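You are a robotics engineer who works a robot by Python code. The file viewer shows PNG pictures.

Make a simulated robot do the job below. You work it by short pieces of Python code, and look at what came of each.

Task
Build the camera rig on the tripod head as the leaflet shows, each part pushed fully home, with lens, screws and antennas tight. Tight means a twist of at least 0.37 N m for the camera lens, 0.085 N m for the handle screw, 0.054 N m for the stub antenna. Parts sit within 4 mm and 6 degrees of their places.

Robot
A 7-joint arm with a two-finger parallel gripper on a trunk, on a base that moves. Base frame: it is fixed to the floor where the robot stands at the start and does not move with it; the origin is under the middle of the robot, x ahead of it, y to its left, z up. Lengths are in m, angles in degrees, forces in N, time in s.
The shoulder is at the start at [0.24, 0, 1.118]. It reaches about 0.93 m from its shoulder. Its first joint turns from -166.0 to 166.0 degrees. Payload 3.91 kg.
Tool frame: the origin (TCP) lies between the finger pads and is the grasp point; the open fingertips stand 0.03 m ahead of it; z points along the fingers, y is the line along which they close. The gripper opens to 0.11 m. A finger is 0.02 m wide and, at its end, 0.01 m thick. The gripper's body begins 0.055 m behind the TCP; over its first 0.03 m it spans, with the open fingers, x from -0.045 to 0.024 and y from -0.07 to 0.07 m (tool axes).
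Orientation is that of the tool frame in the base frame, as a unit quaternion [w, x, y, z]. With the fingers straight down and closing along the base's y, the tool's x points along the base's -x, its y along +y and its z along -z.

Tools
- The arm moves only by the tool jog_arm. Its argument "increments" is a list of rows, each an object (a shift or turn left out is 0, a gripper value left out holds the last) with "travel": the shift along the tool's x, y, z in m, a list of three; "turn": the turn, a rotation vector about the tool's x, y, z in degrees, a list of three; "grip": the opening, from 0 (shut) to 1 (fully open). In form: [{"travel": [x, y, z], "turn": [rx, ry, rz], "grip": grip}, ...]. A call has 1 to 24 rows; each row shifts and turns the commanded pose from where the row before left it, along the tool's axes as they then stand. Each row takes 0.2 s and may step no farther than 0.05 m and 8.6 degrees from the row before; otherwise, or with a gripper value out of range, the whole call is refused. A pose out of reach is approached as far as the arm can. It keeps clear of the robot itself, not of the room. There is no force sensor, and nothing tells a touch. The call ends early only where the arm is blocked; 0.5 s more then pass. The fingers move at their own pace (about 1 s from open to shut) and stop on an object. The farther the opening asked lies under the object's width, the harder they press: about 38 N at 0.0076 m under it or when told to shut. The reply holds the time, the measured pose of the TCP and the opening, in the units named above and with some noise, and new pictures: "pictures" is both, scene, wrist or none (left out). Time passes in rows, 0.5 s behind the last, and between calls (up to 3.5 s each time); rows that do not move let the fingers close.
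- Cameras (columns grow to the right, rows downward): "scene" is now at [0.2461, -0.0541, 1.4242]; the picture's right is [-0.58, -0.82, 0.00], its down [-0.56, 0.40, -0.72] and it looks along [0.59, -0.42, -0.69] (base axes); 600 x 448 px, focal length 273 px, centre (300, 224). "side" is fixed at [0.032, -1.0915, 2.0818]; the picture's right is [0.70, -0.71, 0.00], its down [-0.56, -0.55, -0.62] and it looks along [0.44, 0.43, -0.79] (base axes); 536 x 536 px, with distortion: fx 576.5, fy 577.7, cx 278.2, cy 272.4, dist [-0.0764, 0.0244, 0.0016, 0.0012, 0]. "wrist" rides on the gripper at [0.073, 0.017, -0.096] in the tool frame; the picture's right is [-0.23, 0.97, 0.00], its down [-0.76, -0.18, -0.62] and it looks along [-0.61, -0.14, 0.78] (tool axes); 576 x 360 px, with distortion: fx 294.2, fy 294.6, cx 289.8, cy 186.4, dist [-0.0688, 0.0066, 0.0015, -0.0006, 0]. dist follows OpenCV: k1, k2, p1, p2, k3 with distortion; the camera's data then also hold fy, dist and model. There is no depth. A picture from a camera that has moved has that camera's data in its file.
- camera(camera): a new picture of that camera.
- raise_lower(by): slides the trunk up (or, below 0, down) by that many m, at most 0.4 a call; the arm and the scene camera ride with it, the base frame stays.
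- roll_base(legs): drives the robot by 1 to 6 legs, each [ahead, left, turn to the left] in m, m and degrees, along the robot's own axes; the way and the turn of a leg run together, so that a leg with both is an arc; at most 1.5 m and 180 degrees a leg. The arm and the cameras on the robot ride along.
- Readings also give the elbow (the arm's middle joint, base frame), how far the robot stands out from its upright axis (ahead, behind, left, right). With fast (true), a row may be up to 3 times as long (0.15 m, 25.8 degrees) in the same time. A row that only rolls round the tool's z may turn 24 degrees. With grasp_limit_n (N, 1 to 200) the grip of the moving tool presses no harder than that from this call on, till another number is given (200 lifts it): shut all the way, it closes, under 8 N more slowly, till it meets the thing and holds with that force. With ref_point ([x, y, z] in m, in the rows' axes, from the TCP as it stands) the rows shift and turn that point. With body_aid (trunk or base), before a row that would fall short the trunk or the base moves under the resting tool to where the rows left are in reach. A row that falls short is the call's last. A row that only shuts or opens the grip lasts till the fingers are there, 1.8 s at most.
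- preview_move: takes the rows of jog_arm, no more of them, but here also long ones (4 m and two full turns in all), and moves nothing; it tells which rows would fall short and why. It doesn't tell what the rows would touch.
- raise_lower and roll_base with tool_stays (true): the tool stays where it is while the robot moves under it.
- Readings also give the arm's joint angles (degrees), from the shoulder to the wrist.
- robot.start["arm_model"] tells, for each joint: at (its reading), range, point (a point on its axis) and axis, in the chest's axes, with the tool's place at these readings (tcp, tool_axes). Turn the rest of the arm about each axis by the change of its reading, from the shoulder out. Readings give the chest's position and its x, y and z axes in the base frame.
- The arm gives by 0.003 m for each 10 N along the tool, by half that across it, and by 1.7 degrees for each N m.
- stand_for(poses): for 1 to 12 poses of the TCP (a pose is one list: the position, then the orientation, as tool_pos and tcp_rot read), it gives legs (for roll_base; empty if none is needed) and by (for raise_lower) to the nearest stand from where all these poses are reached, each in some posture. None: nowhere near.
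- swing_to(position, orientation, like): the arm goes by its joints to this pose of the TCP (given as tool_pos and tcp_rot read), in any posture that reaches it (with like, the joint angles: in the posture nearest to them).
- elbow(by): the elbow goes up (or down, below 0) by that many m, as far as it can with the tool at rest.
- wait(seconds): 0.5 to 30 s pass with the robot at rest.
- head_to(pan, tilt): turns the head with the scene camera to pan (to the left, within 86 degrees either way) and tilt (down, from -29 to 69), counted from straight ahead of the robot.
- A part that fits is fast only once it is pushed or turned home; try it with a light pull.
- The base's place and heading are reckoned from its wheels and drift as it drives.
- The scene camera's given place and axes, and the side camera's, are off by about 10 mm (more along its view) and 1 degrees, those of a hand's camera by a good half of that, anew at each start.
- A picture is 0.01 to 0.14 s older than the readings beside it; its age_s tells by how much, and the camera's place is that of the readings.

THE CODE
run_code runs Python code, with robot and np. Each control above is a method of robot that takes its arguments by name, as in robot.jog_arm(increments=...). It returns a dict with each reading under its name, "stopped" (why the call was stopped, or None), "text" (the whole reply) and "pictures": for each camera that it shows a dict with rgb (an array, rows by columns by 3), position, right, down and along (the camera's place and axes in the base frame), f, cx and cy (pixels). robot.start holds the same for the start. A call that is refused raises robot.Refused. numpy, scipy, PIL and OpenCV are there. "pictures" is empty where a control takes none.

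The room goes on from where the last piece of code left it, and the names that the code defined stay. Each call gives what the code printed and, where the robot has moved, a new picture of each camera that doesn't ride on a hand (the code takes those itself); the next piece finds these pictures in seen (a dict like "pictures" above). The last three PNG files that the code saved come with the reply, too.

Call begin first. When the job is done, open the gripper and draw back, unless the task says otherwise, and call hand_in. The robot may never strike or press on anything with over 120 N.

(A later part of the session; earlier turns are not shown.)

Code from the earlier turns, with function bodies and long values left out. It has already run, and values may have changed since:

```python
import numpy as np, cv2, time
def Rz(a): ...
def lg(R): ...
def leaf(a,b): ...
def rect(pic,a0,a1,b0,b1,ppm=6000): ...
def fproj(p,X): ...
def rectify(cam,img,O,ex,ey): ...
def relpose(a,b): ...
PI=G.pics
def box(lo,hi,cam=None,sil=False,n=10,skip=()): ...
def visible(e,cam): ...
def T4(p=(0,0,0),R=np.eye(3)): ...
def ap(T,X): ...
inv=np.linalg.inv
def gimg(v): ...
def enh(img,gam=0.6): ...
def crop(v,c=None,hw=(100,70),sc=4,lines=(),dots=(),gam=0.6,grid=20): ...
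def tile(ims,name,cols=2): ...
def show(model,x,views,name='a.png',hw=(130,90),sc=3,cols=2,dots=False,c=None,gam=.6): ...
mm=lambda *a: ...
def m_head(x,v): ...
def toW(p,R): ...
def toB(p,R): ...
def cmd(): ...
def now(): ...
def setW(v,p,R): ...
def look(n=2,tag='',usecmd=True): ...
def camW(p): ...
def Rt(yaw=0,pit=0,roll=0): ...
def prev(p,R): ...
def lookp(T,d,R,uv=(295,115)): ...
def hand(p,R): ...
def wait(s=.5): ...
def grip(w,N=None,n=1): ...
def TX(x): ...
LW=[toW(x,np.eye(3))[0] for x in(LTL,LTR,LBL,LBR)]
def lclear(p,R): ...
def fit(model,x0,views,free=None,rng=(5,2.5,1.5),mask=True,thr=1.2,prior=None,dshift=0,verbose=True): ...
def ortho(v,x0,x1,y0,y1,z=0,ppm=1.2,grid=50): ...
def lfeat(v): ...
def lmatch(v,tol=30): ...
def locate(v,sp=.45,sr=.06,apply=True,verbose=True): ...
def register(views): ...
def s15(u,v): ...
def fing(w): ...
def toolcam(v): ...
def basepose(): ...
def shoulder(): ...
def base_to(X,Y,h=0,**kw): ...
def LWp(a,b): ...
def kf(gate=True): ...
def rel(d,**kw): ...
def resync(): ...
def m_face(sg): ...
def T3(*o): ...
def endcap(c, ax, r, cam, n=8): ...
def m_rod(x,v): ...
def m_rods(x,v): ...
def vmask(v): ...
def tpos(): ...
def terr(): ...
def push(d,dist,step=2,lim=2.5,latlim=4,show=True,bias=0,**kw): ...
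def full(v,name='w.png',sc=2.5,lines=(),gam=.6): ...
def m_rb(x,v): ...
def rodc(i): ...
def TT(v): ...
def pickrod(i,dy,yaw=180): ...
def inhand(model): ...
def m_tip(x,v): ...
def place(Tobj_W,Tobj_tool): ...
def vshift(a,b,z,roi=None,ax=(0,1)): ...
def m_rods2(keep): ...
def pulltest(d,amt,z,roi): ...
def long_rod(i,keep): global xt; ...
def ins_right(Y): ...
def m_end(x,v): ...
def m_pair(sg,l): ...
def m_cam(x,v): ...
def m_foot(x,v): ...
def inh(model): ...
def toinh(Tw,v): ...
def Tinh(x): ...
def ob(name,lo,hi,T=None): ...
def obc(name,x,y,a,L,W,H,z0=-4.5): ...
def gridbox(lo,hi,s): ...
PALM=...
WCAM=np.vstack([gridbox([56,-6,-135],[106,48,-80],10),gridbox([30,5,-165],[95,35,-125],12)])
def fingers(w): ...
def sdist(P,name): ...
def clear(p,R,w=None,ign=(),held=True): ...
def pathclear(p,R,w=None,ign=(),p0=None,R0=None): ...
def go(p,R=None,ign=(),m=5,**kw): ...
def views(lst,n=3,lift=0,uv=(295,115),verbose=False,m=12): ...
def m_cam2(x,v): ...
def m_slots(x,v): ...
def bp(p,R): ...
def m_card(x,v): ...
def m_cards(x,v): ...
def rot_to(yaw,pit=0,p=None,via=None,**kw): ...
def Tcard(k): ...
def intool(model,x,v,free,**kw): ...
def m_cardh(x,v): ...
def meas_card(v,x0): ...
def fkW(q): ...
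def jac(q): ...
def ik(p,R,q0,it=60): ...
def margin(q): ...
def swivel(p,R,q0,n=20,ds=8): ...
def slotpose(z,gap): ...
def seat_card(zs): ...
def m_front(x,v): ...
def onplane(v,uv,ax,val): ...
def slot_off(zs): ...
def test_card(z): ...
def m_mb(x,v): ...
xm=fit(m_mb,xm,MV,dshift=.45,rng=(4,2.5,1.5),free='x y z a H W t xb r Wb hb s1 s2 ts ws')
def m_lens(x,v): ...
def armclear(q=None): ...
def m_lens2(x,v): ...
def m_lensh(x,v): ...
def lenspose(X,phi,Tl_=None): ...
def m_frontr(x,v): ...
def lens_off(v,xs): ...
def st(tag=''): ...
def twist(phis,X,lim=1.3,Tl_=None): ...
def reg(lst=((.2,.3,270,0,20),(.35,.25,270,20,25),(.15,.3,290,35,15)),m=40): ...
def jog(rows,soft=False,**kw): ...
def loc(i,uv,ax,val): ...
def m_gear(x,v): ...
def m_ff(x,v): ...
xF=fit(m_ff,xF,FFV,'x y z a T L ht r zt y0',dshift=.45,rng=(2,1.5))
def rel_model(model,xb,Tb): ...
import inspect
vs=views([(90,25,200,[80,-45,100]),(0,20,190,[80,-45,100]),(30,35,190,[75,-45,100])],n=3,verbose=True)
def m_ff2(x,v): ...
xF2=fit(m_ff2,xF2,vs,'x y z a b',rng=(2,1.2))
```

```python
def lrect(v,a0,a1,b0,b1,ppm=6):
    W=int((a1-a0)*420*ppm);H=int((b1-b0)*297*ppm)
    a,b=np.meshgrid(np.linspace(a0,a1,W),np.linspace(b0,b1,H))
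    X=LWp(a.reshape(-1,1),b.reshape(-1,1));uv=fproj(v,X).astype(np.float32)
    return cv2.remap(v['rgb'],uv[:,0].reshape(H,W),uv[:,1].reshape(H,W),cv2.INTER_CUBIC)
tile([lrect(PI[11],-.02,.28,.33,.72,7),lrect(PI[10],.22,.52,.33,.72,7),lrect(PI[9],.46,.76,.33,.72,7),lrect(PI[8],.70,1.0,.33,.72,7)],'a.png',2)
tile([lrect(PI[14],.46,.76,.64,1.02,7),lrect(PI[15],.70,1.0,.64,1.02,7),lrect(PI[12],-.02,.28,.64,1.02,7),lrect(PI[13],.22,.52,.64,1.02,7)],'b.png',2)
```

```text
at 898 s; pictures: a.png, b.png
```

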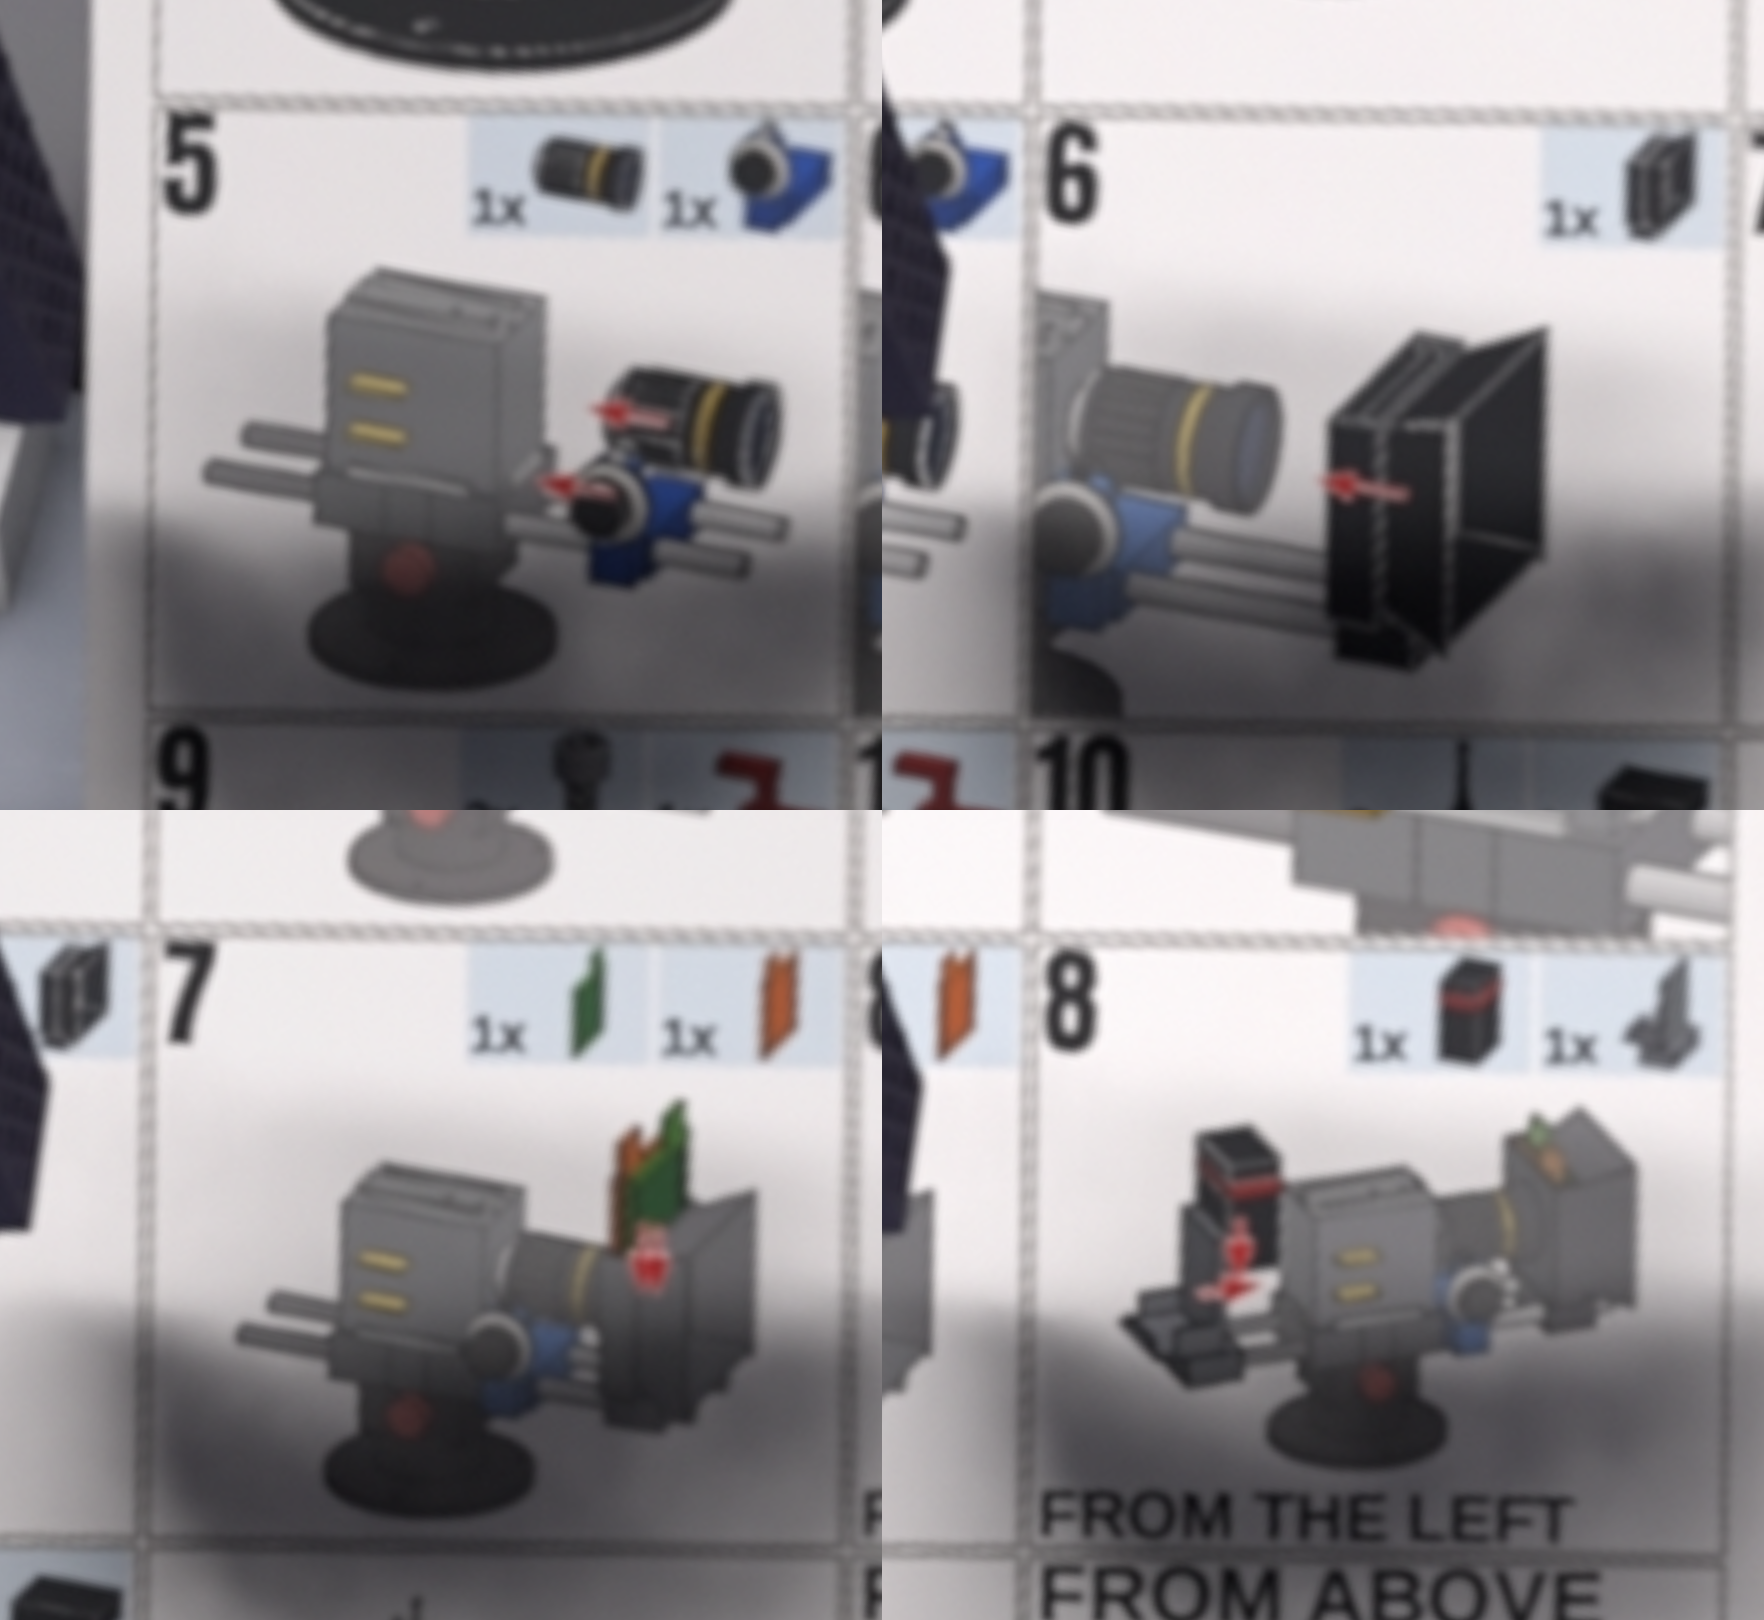

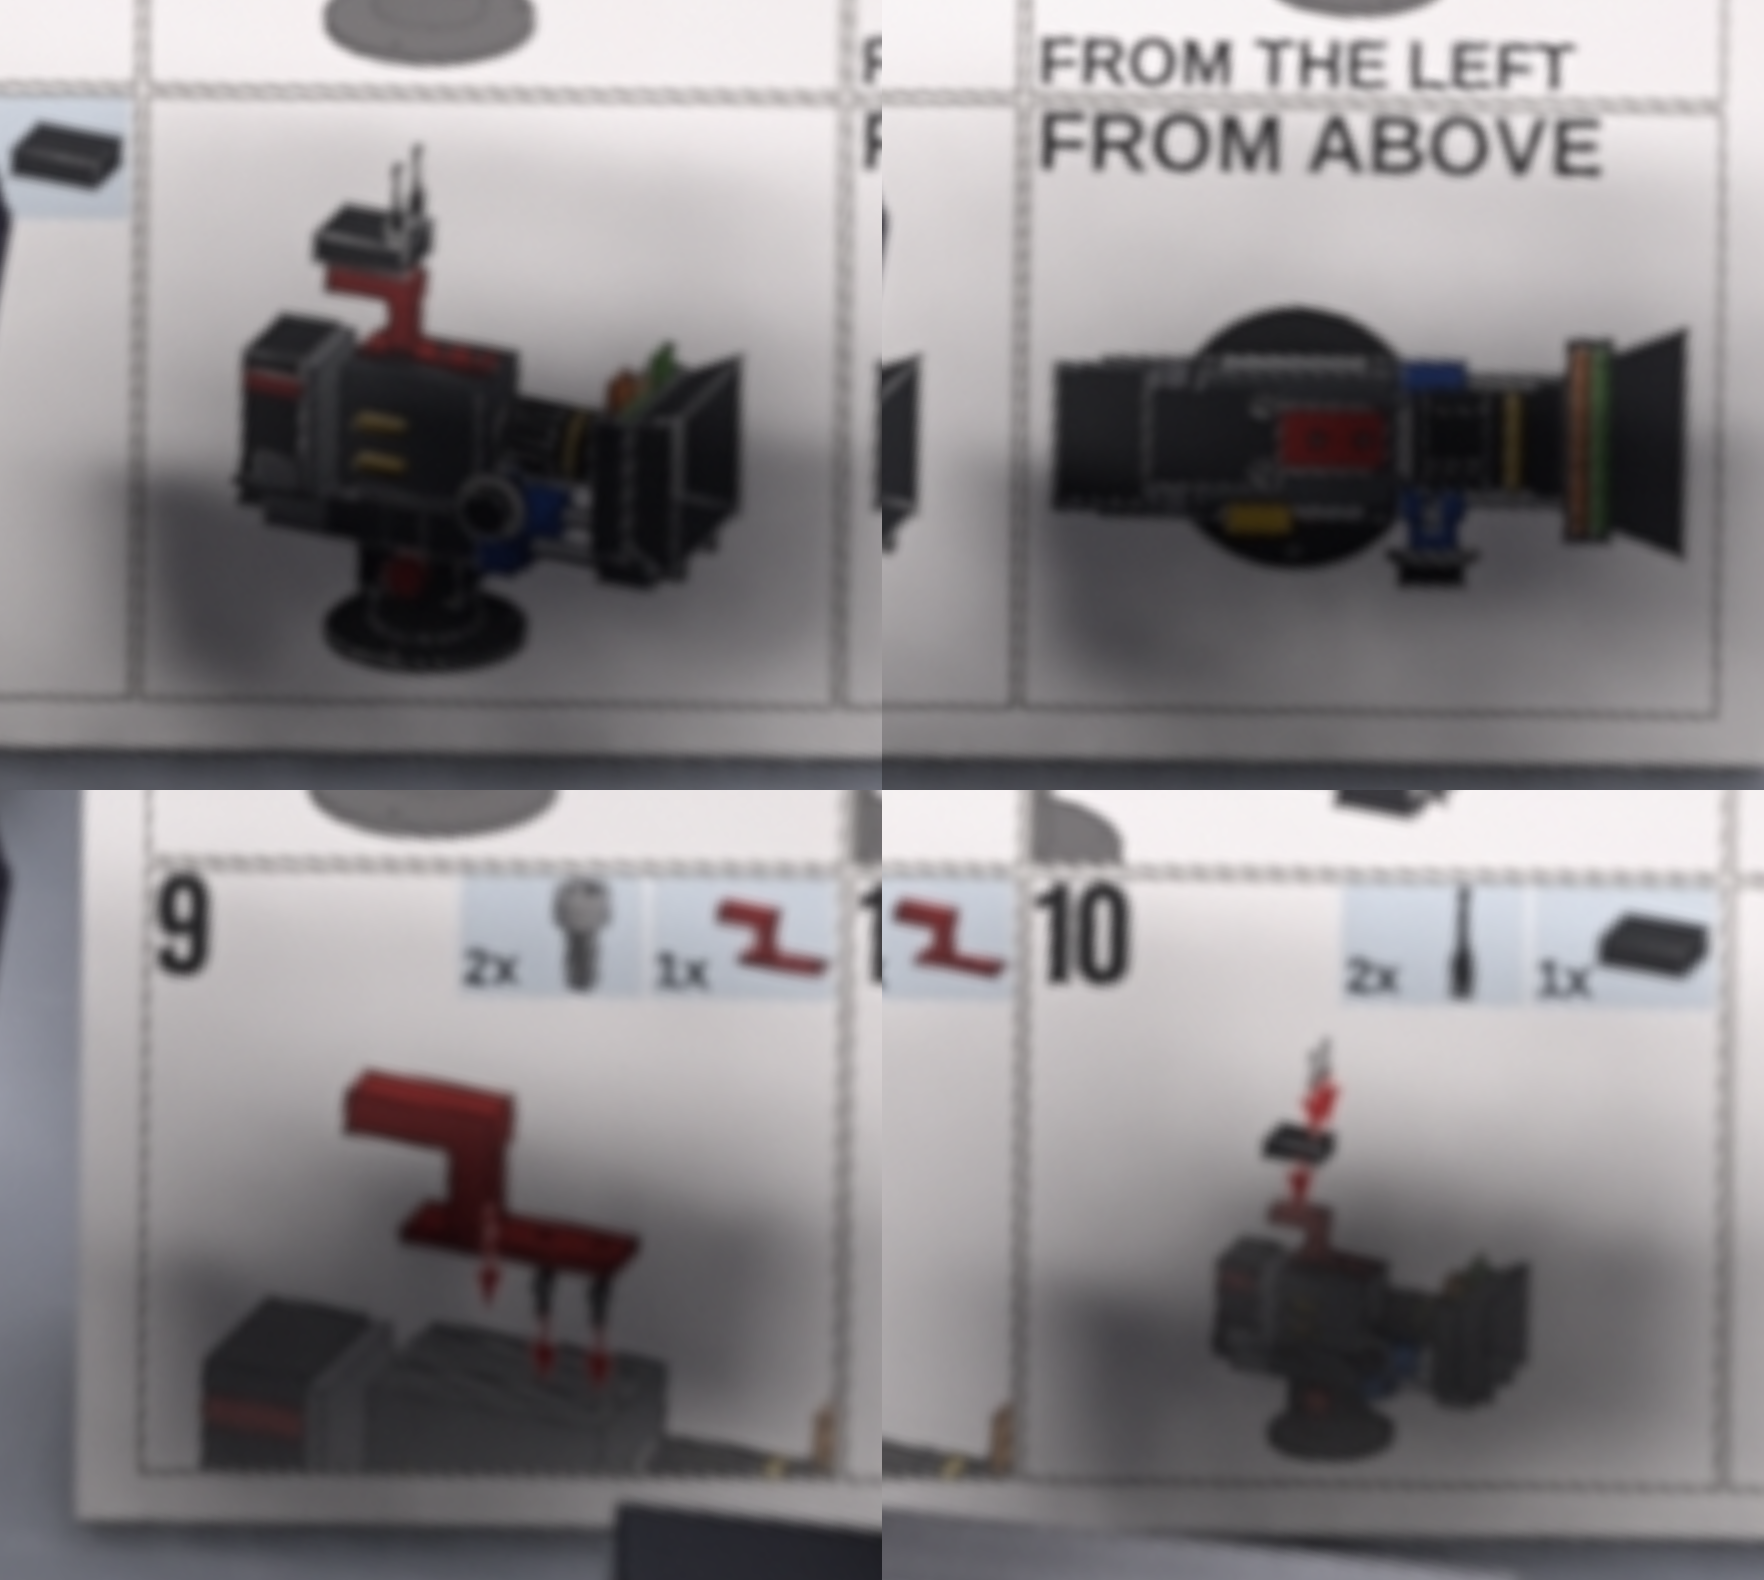

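```python
def dcylX(P,y,z,r,x0,x1):
    a=np.hypot(P[:,1]-y,P[:,2]-z)-r;b=np.maximum(x0-P[:,0],P[:,0]-x1)
    return (np.hypot(np.maximum(a,0),np.maximum(b,0))+np.minimum(np.maximum(a,b),0)).min()
def dcylY(P,x,z,r,y0,y1): return dcylX(P[:,[1,0,2]],x,z,r,y0,y1)
def dbox(P,lo,hi):
    q=np.maximum(np.array(lo)-P,P-np.array(hi));return (np.linalg.norm(np.maximum(q,0),axis=1)+np.minimum(q.max(1),0)).min()
F0=fingers(0);ALL=np.vstack([F0,PALM,WCAM])
def Rdir(psi,th,roll):
    z=np.array([-np.sin(np.radians(psi))*np.cos(np.radians(th)),np.cos(np.radians(psi))*np.cos(np.radians(th)),-np.sin(np.radians(th))])
    x=np.array([0,0,1.]);x=x-z*(x@z);x/=np.linalg.norm(x);return np.c_[x,np.cross(z,x),z]@Rz(roll)
def ffpush(R,Y,Z,Xc):
    P=F0@R.T;tip=np.array([0,0,30.])@R.T;P=P-tip+[0,Y,Z]
    m=(P[:,2]<108)&(abs(P[:,1])<44.6)
    if not m.any(): return None
    k=np.where(m)[0][P[m,0].argmin()];dx=Xc+17.8-P[k,0];p=-tip+[dx,Y,Z];A=ALL@R.T+p
    d=dict(rod=min(dcylX(A,s*30,95.5,7.5,59,216) for s in(1,-1)),lens=min(dcylX(A,0,168.3,30,55,135),dcylX(A,0,168.3,32.5,135,154)),
           tower=dbox(A,[Xc-14,-61,82],[Xc+14,-46,160]),disc=dcylY(A,Xc,140.3,25.5,-69,-61),knob=dcylY(A,Xc,140.3,19,-87,-68),body=dbox(A,[-60,-45,76],[60,45,216]))
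    return min(d.values()),d,p,P[k]+[dx,0,0]
best=[]
for psi in (20,25,30,35,40):
  for th in (10,15,20,25,30):
    for roll in (0,180,90,-90):
      R=Rdir(psi,th,roll)
      for Y in(-10,-5,0,5):
        for Z in (108,110,112,114):
            a=ffpush(R,Y,Z,95.2);b=ffpush(R,Y,Z,75)
            if a: best.append((round(min(a[0],b[0]),1),psi,th,roll,Y,Z,a[3].round(0).tolist()))
best.sort(reverse=True)
for b in best[:25]: print(b)
```

```text
(np.float64(6.6), 30, 15, 180, 0, 114, [113.0, -7.0, 104.0])
(np.float64(6.6), 30, 15, 0, 0, 114, [113.0, -7.0, 104.0])
(np.float64(6.3), 35, 15, 180, -5, 114, [113.0, -13.0, 104.0])
(np.float64(6.3), 30, 15, 180, -5, 114, [113.0, -12.0, 104.0])
(np.float64(6.3), 30, 15, 0, -5, 114, [113.0, -12.0, 104.0])
(np.float64(6.2), 40, 15, 180, -5, 114, [113.0, -13.0, 104.0])
(np.float64(6.1), 30, 20, 180, -5, 114, [113.0, -13.0, 105.0])
(np.float64(6.1), 30, 20, 0, -5, 114, [113.0, -13.0, 105.0])
(np.float64(5.7), 35, 20, 180, -5, 112, [113.0, -12.0, 106.0])
(np.float64(5.7), 35, 20, 0, -5, 112, [113.0, -12.0, 106.0])
(np.float64(5.6), 30, 20, 180, -5, 112, [113.0, -12.0, 106.0])
(np.float64(5.6), 30, 20, 0, -5, 112, [113.0, -12.0, 106.0])
(np.float64(5.5), 35, 20, 180, -10, 114, [113.0, -19.0, 105.0])
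(np.float64(5.5), 35, 20, 0, -10, 114, [113.0, -19.0, 105.0])
(np.float64(5.4), 40, 20, 180, -10, 114, [113.0, -19.0, 105.0])
(np.float64(5.3), 35, 15, 180, 0, 114, [113.0, -8.0, 104.0])
(np.float64(5.1), 30, 25, 180, -5, 110, [113.0, -12.0, 105.0])
(np.float64(5.1), 30, 25, 0, -5, 110, [113.0, -12.0, 105.0])
(np.float64(5.1), 30, 20, 180, 0, 112, [113.0, -7.0, 106.0])
(np.float64(5.1), 30, 20, 180, -10, 114, [113.0, -18.0, 105.0])
(np.float64(5.1), 30, 20, 0, 0, 112, [113.0, -7.0, 106.0])
(np.float64(5.1), 30, 20, 0, -10, 114, [113.0, -18.0, 105.0])
(np.float64(4.7), 40, 15, 180, -10, 114, [113.0, -18.0, 104.0])
(np.float64(4.7), 35, 20, 180, 0, 110, [113.0, -7.0, 104.0])
(np.float64(4.7), 35, 15, 180, -10, 114, [113.0, -18.0, 104.0])
at 898 s; pictures: none, as the robot has not moved
```

```python
Rp=Rdir(30,20,0);print(lg(Rp@Rt(210,-70).T))
a=ffpush(Rp,-3,112,95.2);b=ffpush(Rp,-3,112,75);print(a,b[:2])
pp=a[2]+[6,0,0];pa=pp-Rp[:,2]*60
print(pp,pa,clear(pa,Rp,0),clear(pp,Rp,0,ign=('ffb','lens','rodRn','ffk')))
go([150,-170,260],Rt(40,10));grip(0,N=20)
go([150,-170,260],Rt(125,0));go([150,-170,260],Rt(210,0));st()
print(prev(pa+[0,0,60],Rp))
go([160,-150,230],Rt(210,-35));st()
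go(pa+[0,-10,50],Rp);st()
print(prev(pa,Rp),prev(pp,Rp))
v=look(2);full(v)
```

```text
[ 0.  0. -0.]
(np.float64(6.493218120390546), {'rod': np.float64(6.493218120390546), 'lens': np.float64(7.170685195307307), 'tower': np.float64(13.204648639907546), 'disc': np.float64(8.982910108721677), 'knob': np.float64(7.96036680094501), 'body': np.float64(50.263838853394674)}, array([134.7296, -27.4139, 122.2606]), array([113.    ,  -9.7772, 106.3618])) (np.float64(6.493218120390546), {'rod': np.float64(6.493218120390546), 'lens': np.float64(6.965999787540142), 'tower': np.float64(13.204648639907532), 'disc': np.float64(8.98291010872165), 'knob': np.float64(7.960366800945005), 'body': np.float64(30.063838853394657)})
[140.7296 -27.4139 122.2606] [168.9204 -76.2418 142.7818] [(np.float64(13.8), 'fing', 'lensf'), (np.float64(19.2), 'palm', 'battery'), (np.float64(22.6), 'fing', 'ffk')] [(np.float64(-0.4), 'fing', 'lensf'), (np.float64(11.1), 'fing', 'fft'), (np.float64(16.8), 'palm', 'battery')]
 t 908.6 p [ 148.3 -170.5  260.3] err [-1.7 -0.5  0.3] [-0.1 -0.2 -0.1] w 0.0 q [ -15.  108.   88.  108.   72.   86. -122.] elb [-212. -190.  479.] (225, 'fore', 'body')
every row is in reach
 t 910.3 p [ 159.3 -149.9  231. ] err [-0.7  0.1  0.9] [-0.1 -0.2  0.2] w 0.0 q [  -0.  114.  103.  110.   95.   96. -137.] elb [-123. -197.  506.] (235, 'fore', 'body')
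 t 911.9 p [168.3 -86.6 193.1] err [-0.6 -0.3  0.3] [-0.2 -0.2 -0.1] w 0.0 q [  18.  111.  126.  100.  116.  108. -144.] elb [ -26. -209.  474.] (112, 'fore', 'battery')
every row is in reach every row is in reach
at 912 s; pictures: scene, side, w.png
```

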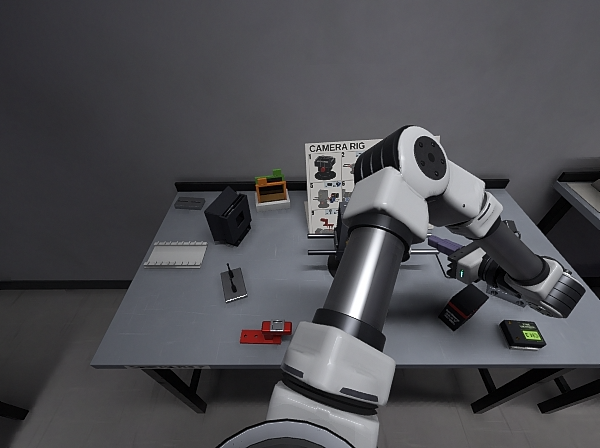

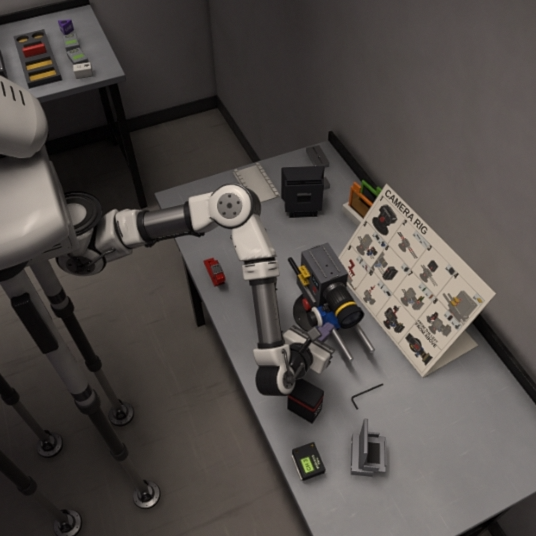

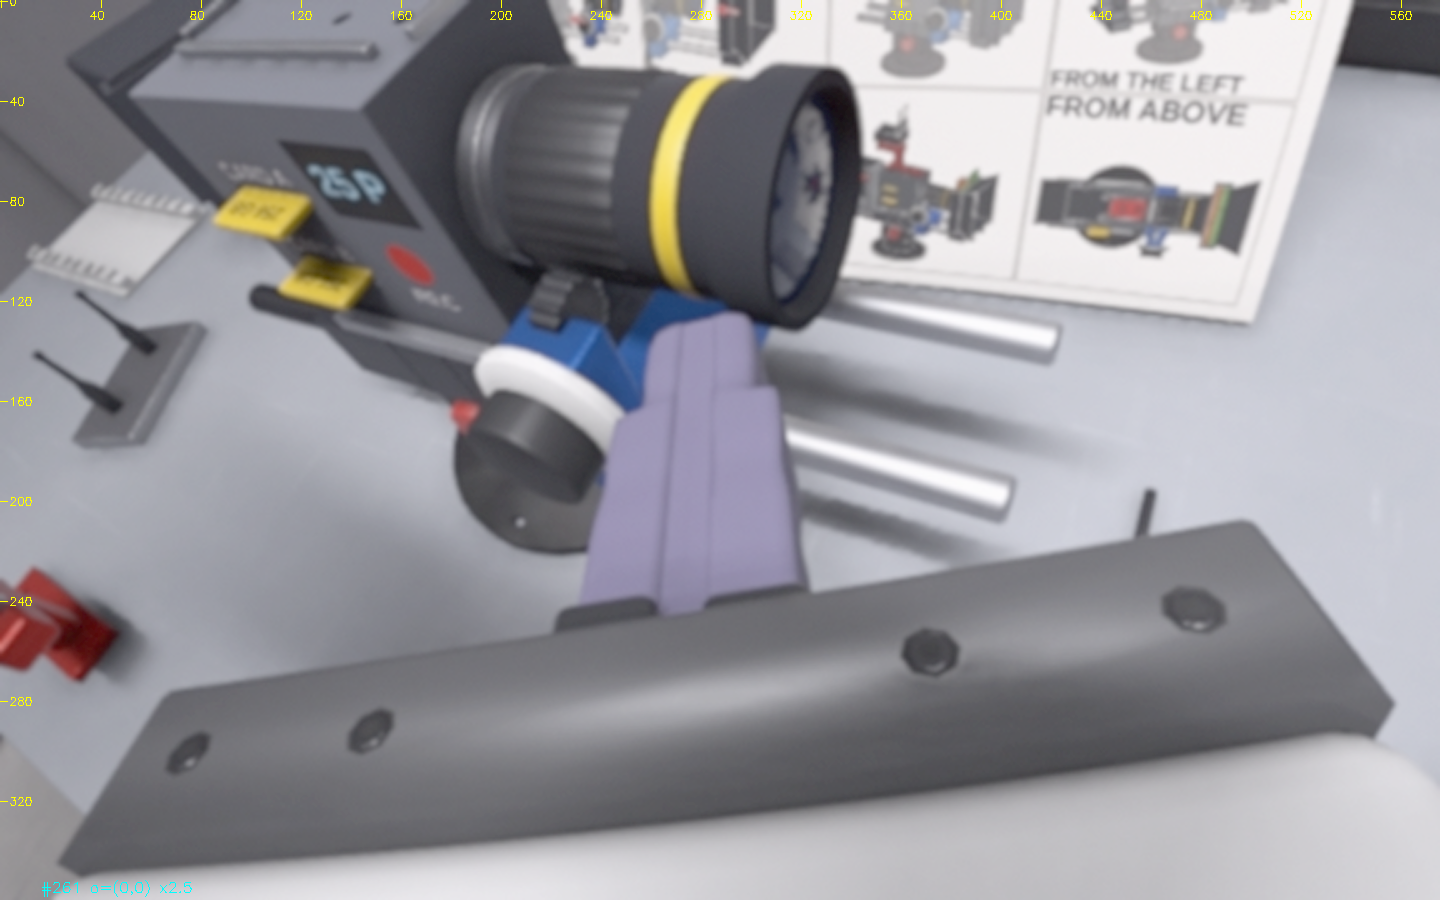

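```python
pp2=pp+[0,0,-1.5]
def myclear(p,R,Xc):
    A=ALL@R.T+p
    return dict(rod=round(min(dcylX(A,s*30,95.5,7.5,59,216) for s in(1,-1)),1),lens=round(min(dcylX(A,0,168.3,30,55,135),dcylX(A,0,168.3,32.5,135,154)),1),disc=round(dcylY(A,Xc,140.3,25.5,-69,-61),1))
for s in (60,45,30,15,0): print(s,myclear(pp2-Rp[:,2]*s,Rp,95.2))
IG='lens lensf ffb fft ffk rodRn rodRf ring'
go(pp2-Rp[:,2]*60,ign=IG,step=20);st()
go(pp2,ign=IG,step=10);wait();st()
v0=look(2)
ok=push([-1,0,0],34,step=2,lim=3.8,ign=IG)
print(ok)
v=look(3,usecmd=False);tile([crop(w,(270,130),(150,110),3) for w in (v0,v)],'a.png')
```

```text
60 {'rod': np.float64(25.3), 'lens': np.float64(21.0), 'disc': np.float64(24.8)}
45 {'rod': np.float64(14.8), 'lens': np.float64(13.3), 'disc': np.float64(21.9)}
30 {'rod': np.float64(8.4), 'lens': np.float64(10.3), 'disc': np.float64(18.2)}
15 {'rod': np.float64(5.1), 'lens': np.float64(9.3), 'disc': np.float64(15.1)}
0 {'rod': np.float64(5.1), 'lens': np.float64(8.5), 'disc': np.float64(14.2)}
 t 912.9 p [169.  -77.9 141.6] err [ 0.1 -1.5  0.3] [-0.2 -0.2 -0.1] w 0.0 q [  19.  105.  130.   96.  120.  106. -146.] elb [ -15. -204.  437.] (62, 'fore', 'battery')
 t 915.3 p [140.9 -27.  119.8] err [ 0.1  0.4 -0.9] [-0.2 -0.2 -0.1] w 0.0 q [  15.  104.  133.   93.  124.  101. -143.] elb [ -38. -193.  427.] (31, 'fore', 'battery')
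s 2.0 at [138.3 -28.2 120.4] lag -0.4 lat [ 0.  -0.8 -0.4] rot [-0.2 -0.3 -0.1] w 0.0
s 4.0 at [136.3 -28.1 119.9] lag -0.5 lat [ 0.  -0.7 -0.9] rot [-0.2 -0.2 -0.1] w 0.0
s 6.0 at [134.7 -28.8 120.5] lag -0.0 lat [ 0.  -1.4 -0.2] rot [-0.3 -0.2 -0.2] w 0.0
s 8.0 at [133.2 -29.1 119.7] lag 0.4 lat [ 0.  -1.7 -1. ] rot [-0.2 -0.3 -0.2] w 0.0
s 10.0 at [131.4 -28.2 119.2] lag 0.7 lat [ 0.  -0.8 -1.5] rot [-0.2 -0.2 -0.1] w 0.0
s 12.0 at [128.6 -28.3 118.9] lag -0.2 lat [ 0.  -0.9 -1.8] rot [-0.3 -0.2 -0.1] w 0.0
s 14.0 at [127.  -28.2 120.2] lag 0.3 lat [ 0.  -0.8 -0.6] rot [-0.2 -0.2 -0.2] w 0.0
s 16.0 at [125.4 -28.2 120.2] lag 0.6 lat [ 0.  -0.7 -0.6] rot [-0.2 -0.2 -0.1] w 0.0
s 18.0 at [122.6 -28.4 118.8] lag -0.1 lat [ 0.  -1.  -1.9] rot [-0.2 -0.2 -0.1] w 0.0
s 20.0 at [120.5 -28.1 119.4] lag -0.2 lat [ 0.  -0.7 -1.4] rot [-0.2 -0.3 -0.1] w 0.0
s 22.0 at [120.  -28.7 119. ] lag 1.3 lat [ 0.  -1.3 -1.7] rot [-0.2 -0.2 -0.2] w 0.0
s 24.0 at [118.4 -28.4 118.7] lag 1.7 lat [ 0.  -0.9 -2.1] rot [-0.2 -0.2 -0.1] w 0.0
s 26.0 at [117.2 -28.6 118.9] lag 2.4 lat [ 0.  -1.2 -1.8] rot [-0.2 -0.3 -0.3] w 0.0
s 28.0 at [116.7 -28.9 119.5] lag 3.9 lat [ 0.  -1.5 -1.3] rot [-0.2 -0.4 -0.5] w 0.0
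False
at 923 s; pictures: scene, side, a.png
```

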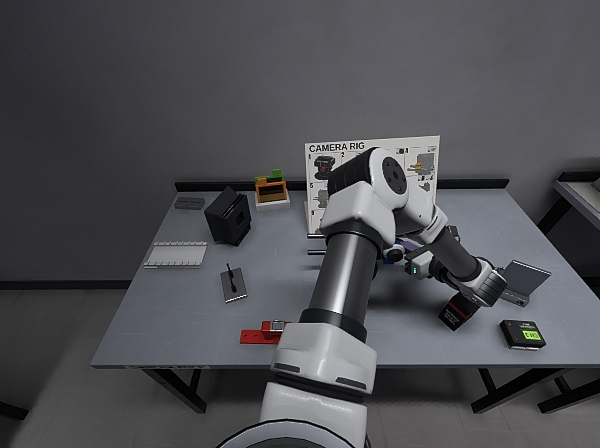

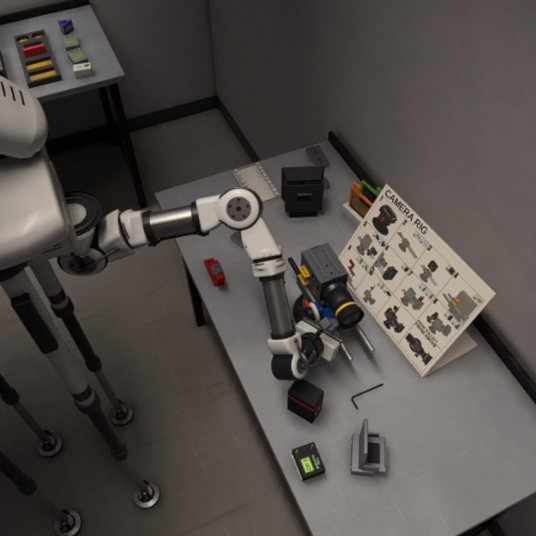

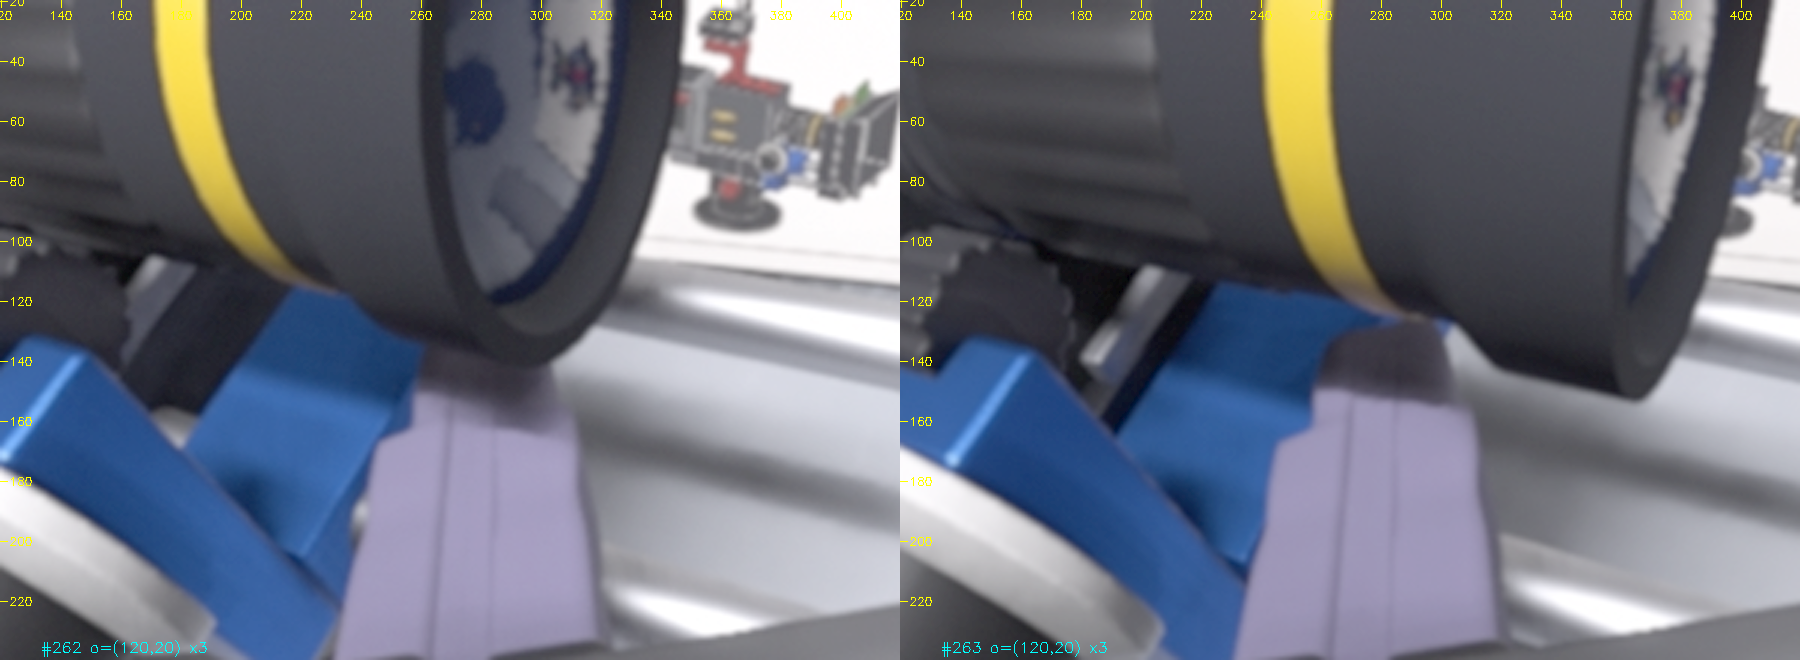

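```python
ok=push([-1,0,0],3,step=1.5,lim=6,ign=IG)
v1=look(3,usecmd=False)
go(pp2+[-8,0,0],ign=IG,step=5,free=False);go(pp2+[-8,0,0]-Rp[:,2]*70,ign=IG,step=15)
ob('ffb',[59,-44.6,82],[96,44.6,109]);ob('fft',[63,-61,82],[92,-30,171]);ob('ffk',[51,-86,114],[104,-61,166])
go([160,-150,230],Rt(210,-35));go([150,-170,260],Rt(210,0));go([150,-170,260],Rt(110,0));grip(70,N=200)
vs=views([(60,25,200,[70,-45,100]),(0,20,190,[65,-45,100]),(0,50,190,[62,-45,95]),(350,45,190,[62,-45,95])],n=3,verbose=True)
xF3=fit(m_ff2,dict(xF2,x=77.5,a=0,b=0),vs,'x',rng=(4,2));xF3=fit(m_ff2,xF3,vs,'x y z a b',rng=(2,1.2))
show(m_ff2,xF3,vs,hw=(110,80),sc=4)
```

```text
s 1.5 at [116.2 -28.4 119. ] lag 5.0 lat [ 0.  -1.  -1.7] rot [-0.2 -0.3 -0.8] w 0.0
s 3.0 at [116.8 -28.1 118.7] lag 7.0 lat [ 0.  -0.7 -2. ] rot [-0.2 -0.3 -0.9] w 0.0
d=280 t 937.5 p [157.9 -98.4 221.6] err [-0.2 -0.7 -0.9] [-0.3  0.2  0.1] w 70.4 q [ -0. 106.  99.  92.  87. 102.  32.] elb [-123. -181.  456.] (182, 'fore', 'body')
d=246 t 940.6 p [  66.9 -112.3  206.3] err [ 0.6  0.5 -0.5] [-0.3 -0.2 -0.2] w 70.4 q [-28. 105.  93. 121.  98.  80.  85.] elb [-289. -205.  458.] (171, 'fore', 'body')
d=222 t 942.6 p [  67.3 -134.3  147.3] err [ 1.9 -0.2  0.2] [-0.  -0.3 -0.3] w 70.4 q [-19. 105. 113. 136. 140.  90.  54.] elb [-239. -185.  442.] (173, 'fore', 'ffk')
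d=214 t 943.9 p [  52.4 -121.4  152.1] err [ 0.  -0.1  0.2] [-0.3 -0.3 -0.1] w 70.4 q [-28. 108. 111. 137. 139.  75.  66.] elb [-289. -207.  466.] (162, 'fore', 'ffk')
fit n [121, 98, 86, 85] med 0.66 x=78.31(0.07)
fit n [108, 88, 85, 75] med 0.49 x=79.04(0.09) y=0.41(0.16) z=96.59(0.07) a=-0.86(0.10) b=-0.04(0.12)
at 944 s; pictures: scene, side, a.png
```

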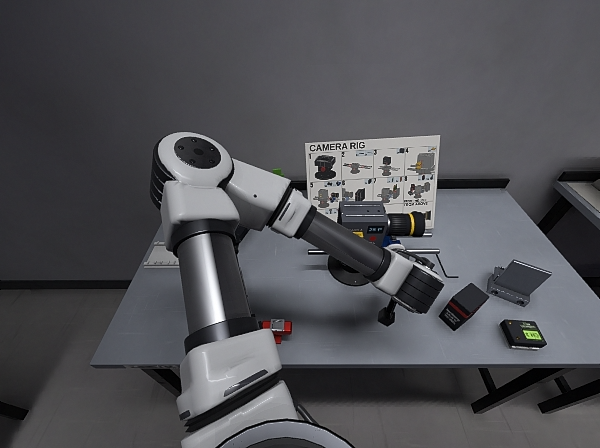

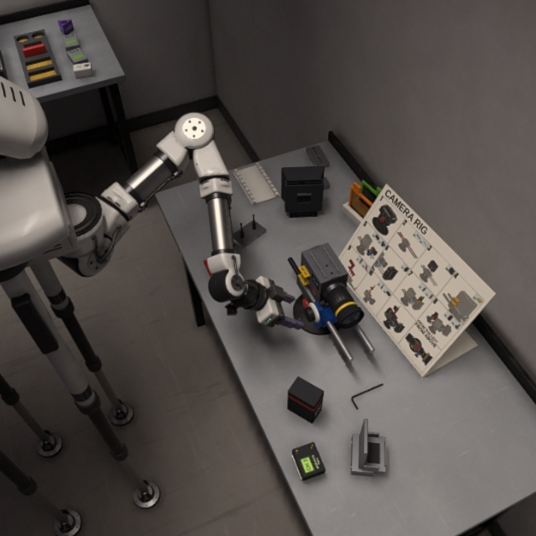

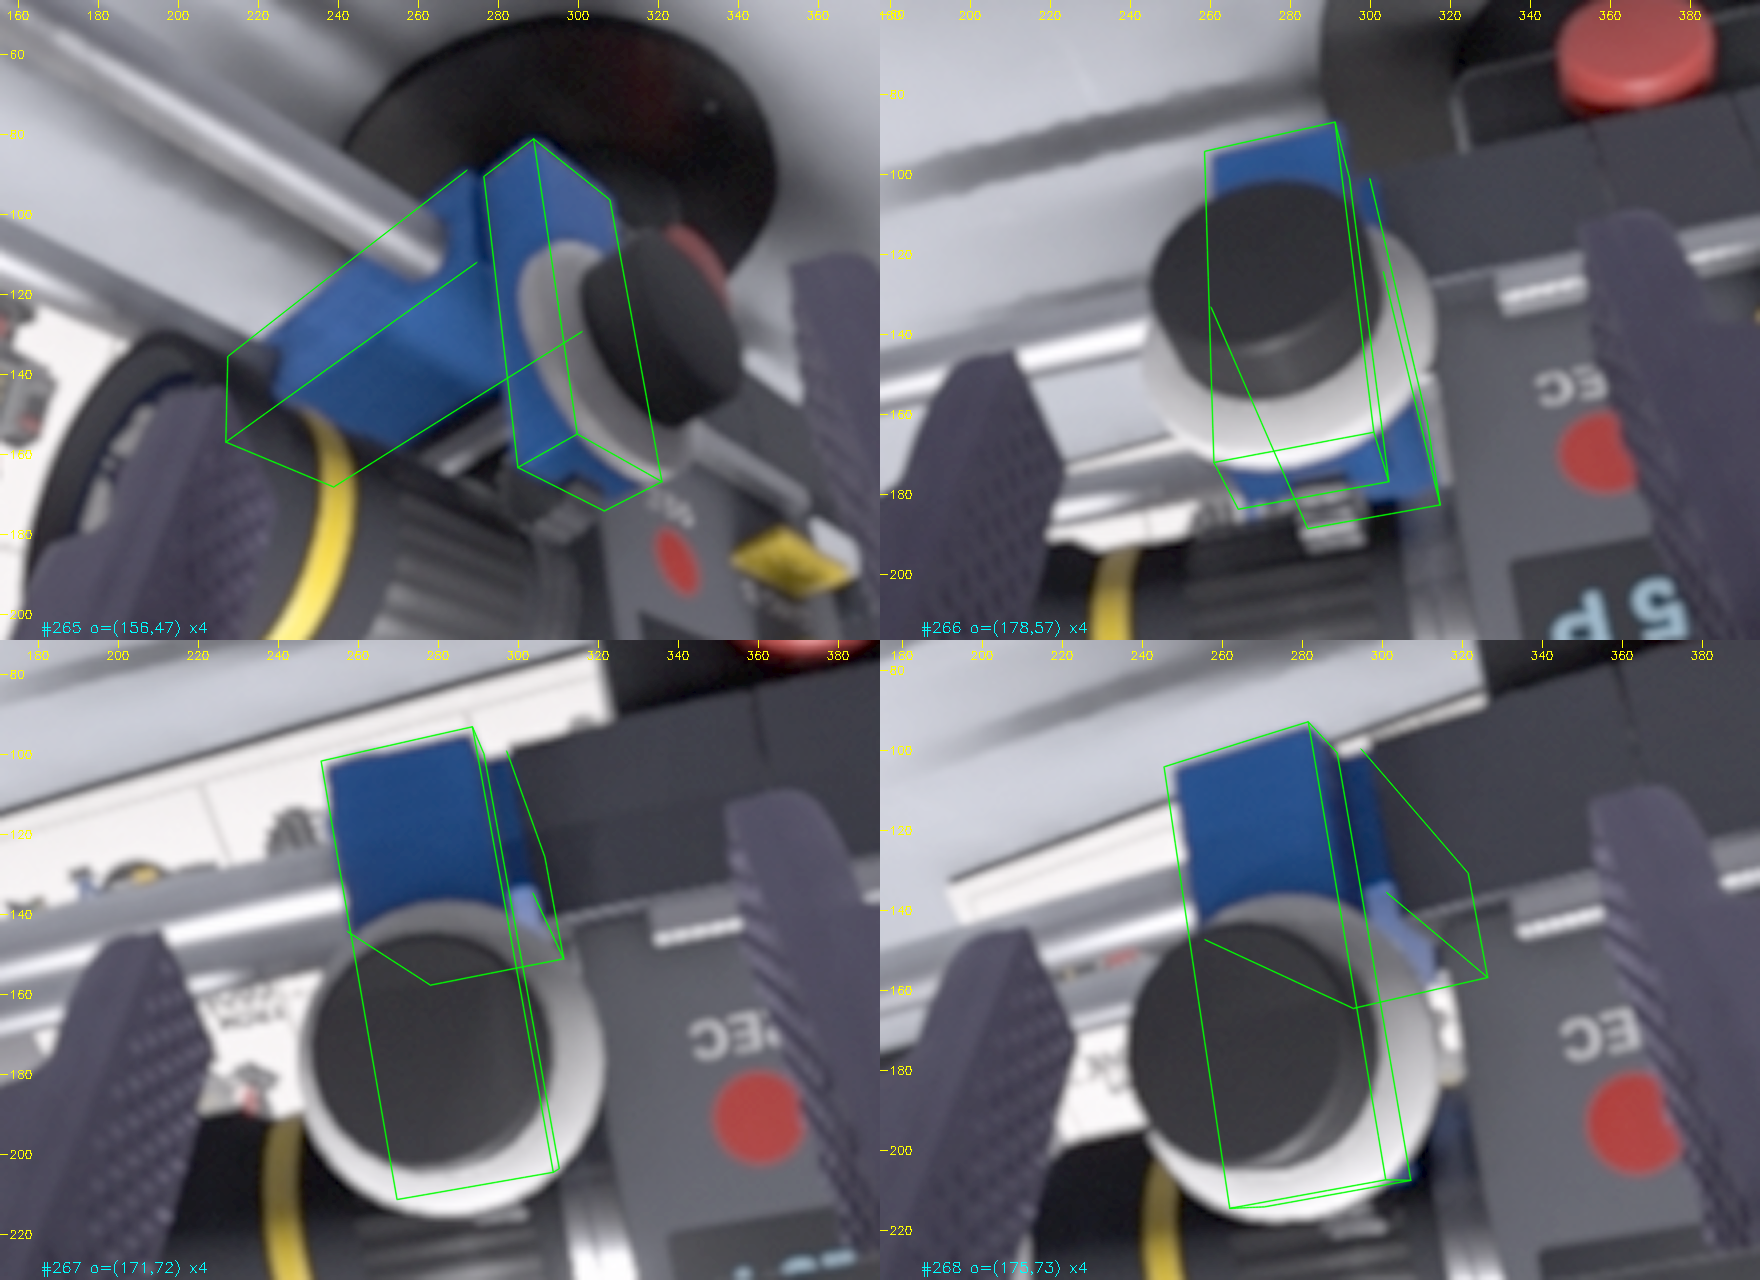

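```python
go([50,-170,290],Rt(0,10));go([-230,-60,300],Rt(40,0));st()
Tm=TX(xm)
c0=ap(Tm,np.array([0,0,10.]));c1=ap(Tm,np.array([20,0,110.]))
vm=views([(68,0,250,ap(Tm,np.array([0,0,60.]))),(68,15,200,c0),(50,25,200,c0),(68,-25,200,c1),(0,0,200,c1),(340,25,220,ap(Tm,np.array([30,-58,60.])))],n=3,verbose=True)
tile([crop(w,None,(288,180),1.6,grid=40,lines=[fproj(w,ap(Tm,e['line'])) for e in m_mb(xm,w)[1](ap(inv(Tm),w['position']))]) for w in vm],'a.png',2)
```

```text
t 948.5 p [-230.3  -60.4  299.9] err [-0.3 -0.3 -0.1] [0.  0.2 0.1] w 70.4 q [-63. 103.  80. 105.  74.  96.  96.] elb [-453. -340.  455.] (276, 'fore', 'body')
d=250 t 951.1 p [-317.3  107.7  197.4] err [-0.9  0.1  0.6] [-0.2 -0.   0. ] w 70.4 q [-44.  95.  93.  60.  84.  90.  96.] elb [-382. -247.  397.] (196, 'fore', 'matte')
d=208 t 952.9 p [-309.5  107.6  103.8] err [ 0.5 -1.   1.1] [-0.  -0.1 -0.2] w 70.4 q [-44.  92. 103.  70.  99.  80.  84.] elb [-382. -245.  370.] (117, 'fore', 'matte')
d=216 t 954.7 p [-299.7   84.7  100.6] err [-0.1 -0.7  0. ] [ 0.  0. -0.] w 70.4 q [-50.  95. 108.  87. 110.  73.  86.] elb [-408. -269.  389.] (130, 'fore', 'body')
68 -25 [-385.3378  139.5814  197.1773] would fall short: row 2 (row 2: the arm is stretched; short by 0.03 m and 12.0 degrees; no clear posture reaches the last pose from here; it does with
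d=200 t 959.8 p [-357.6  118.2  198.6] err [-0.4  1.5 -2.5] [-0.3  0.3  0. ] w 70.4 q [-43.  91.  84.  52.  93.  95. 171.] elb [-375. -241.  376.] (192, 'fore', 'matte')
340 25 [-387.8253   83.8038  194.686 ] would fall short: row 1, 2 (row 1: joint 7 at its end (1 is at the shoulder); short by 0.007 m and 6.0 degrees; another posture of the arm reaches the
at 960 s; pictures: scene, side, a.png
```

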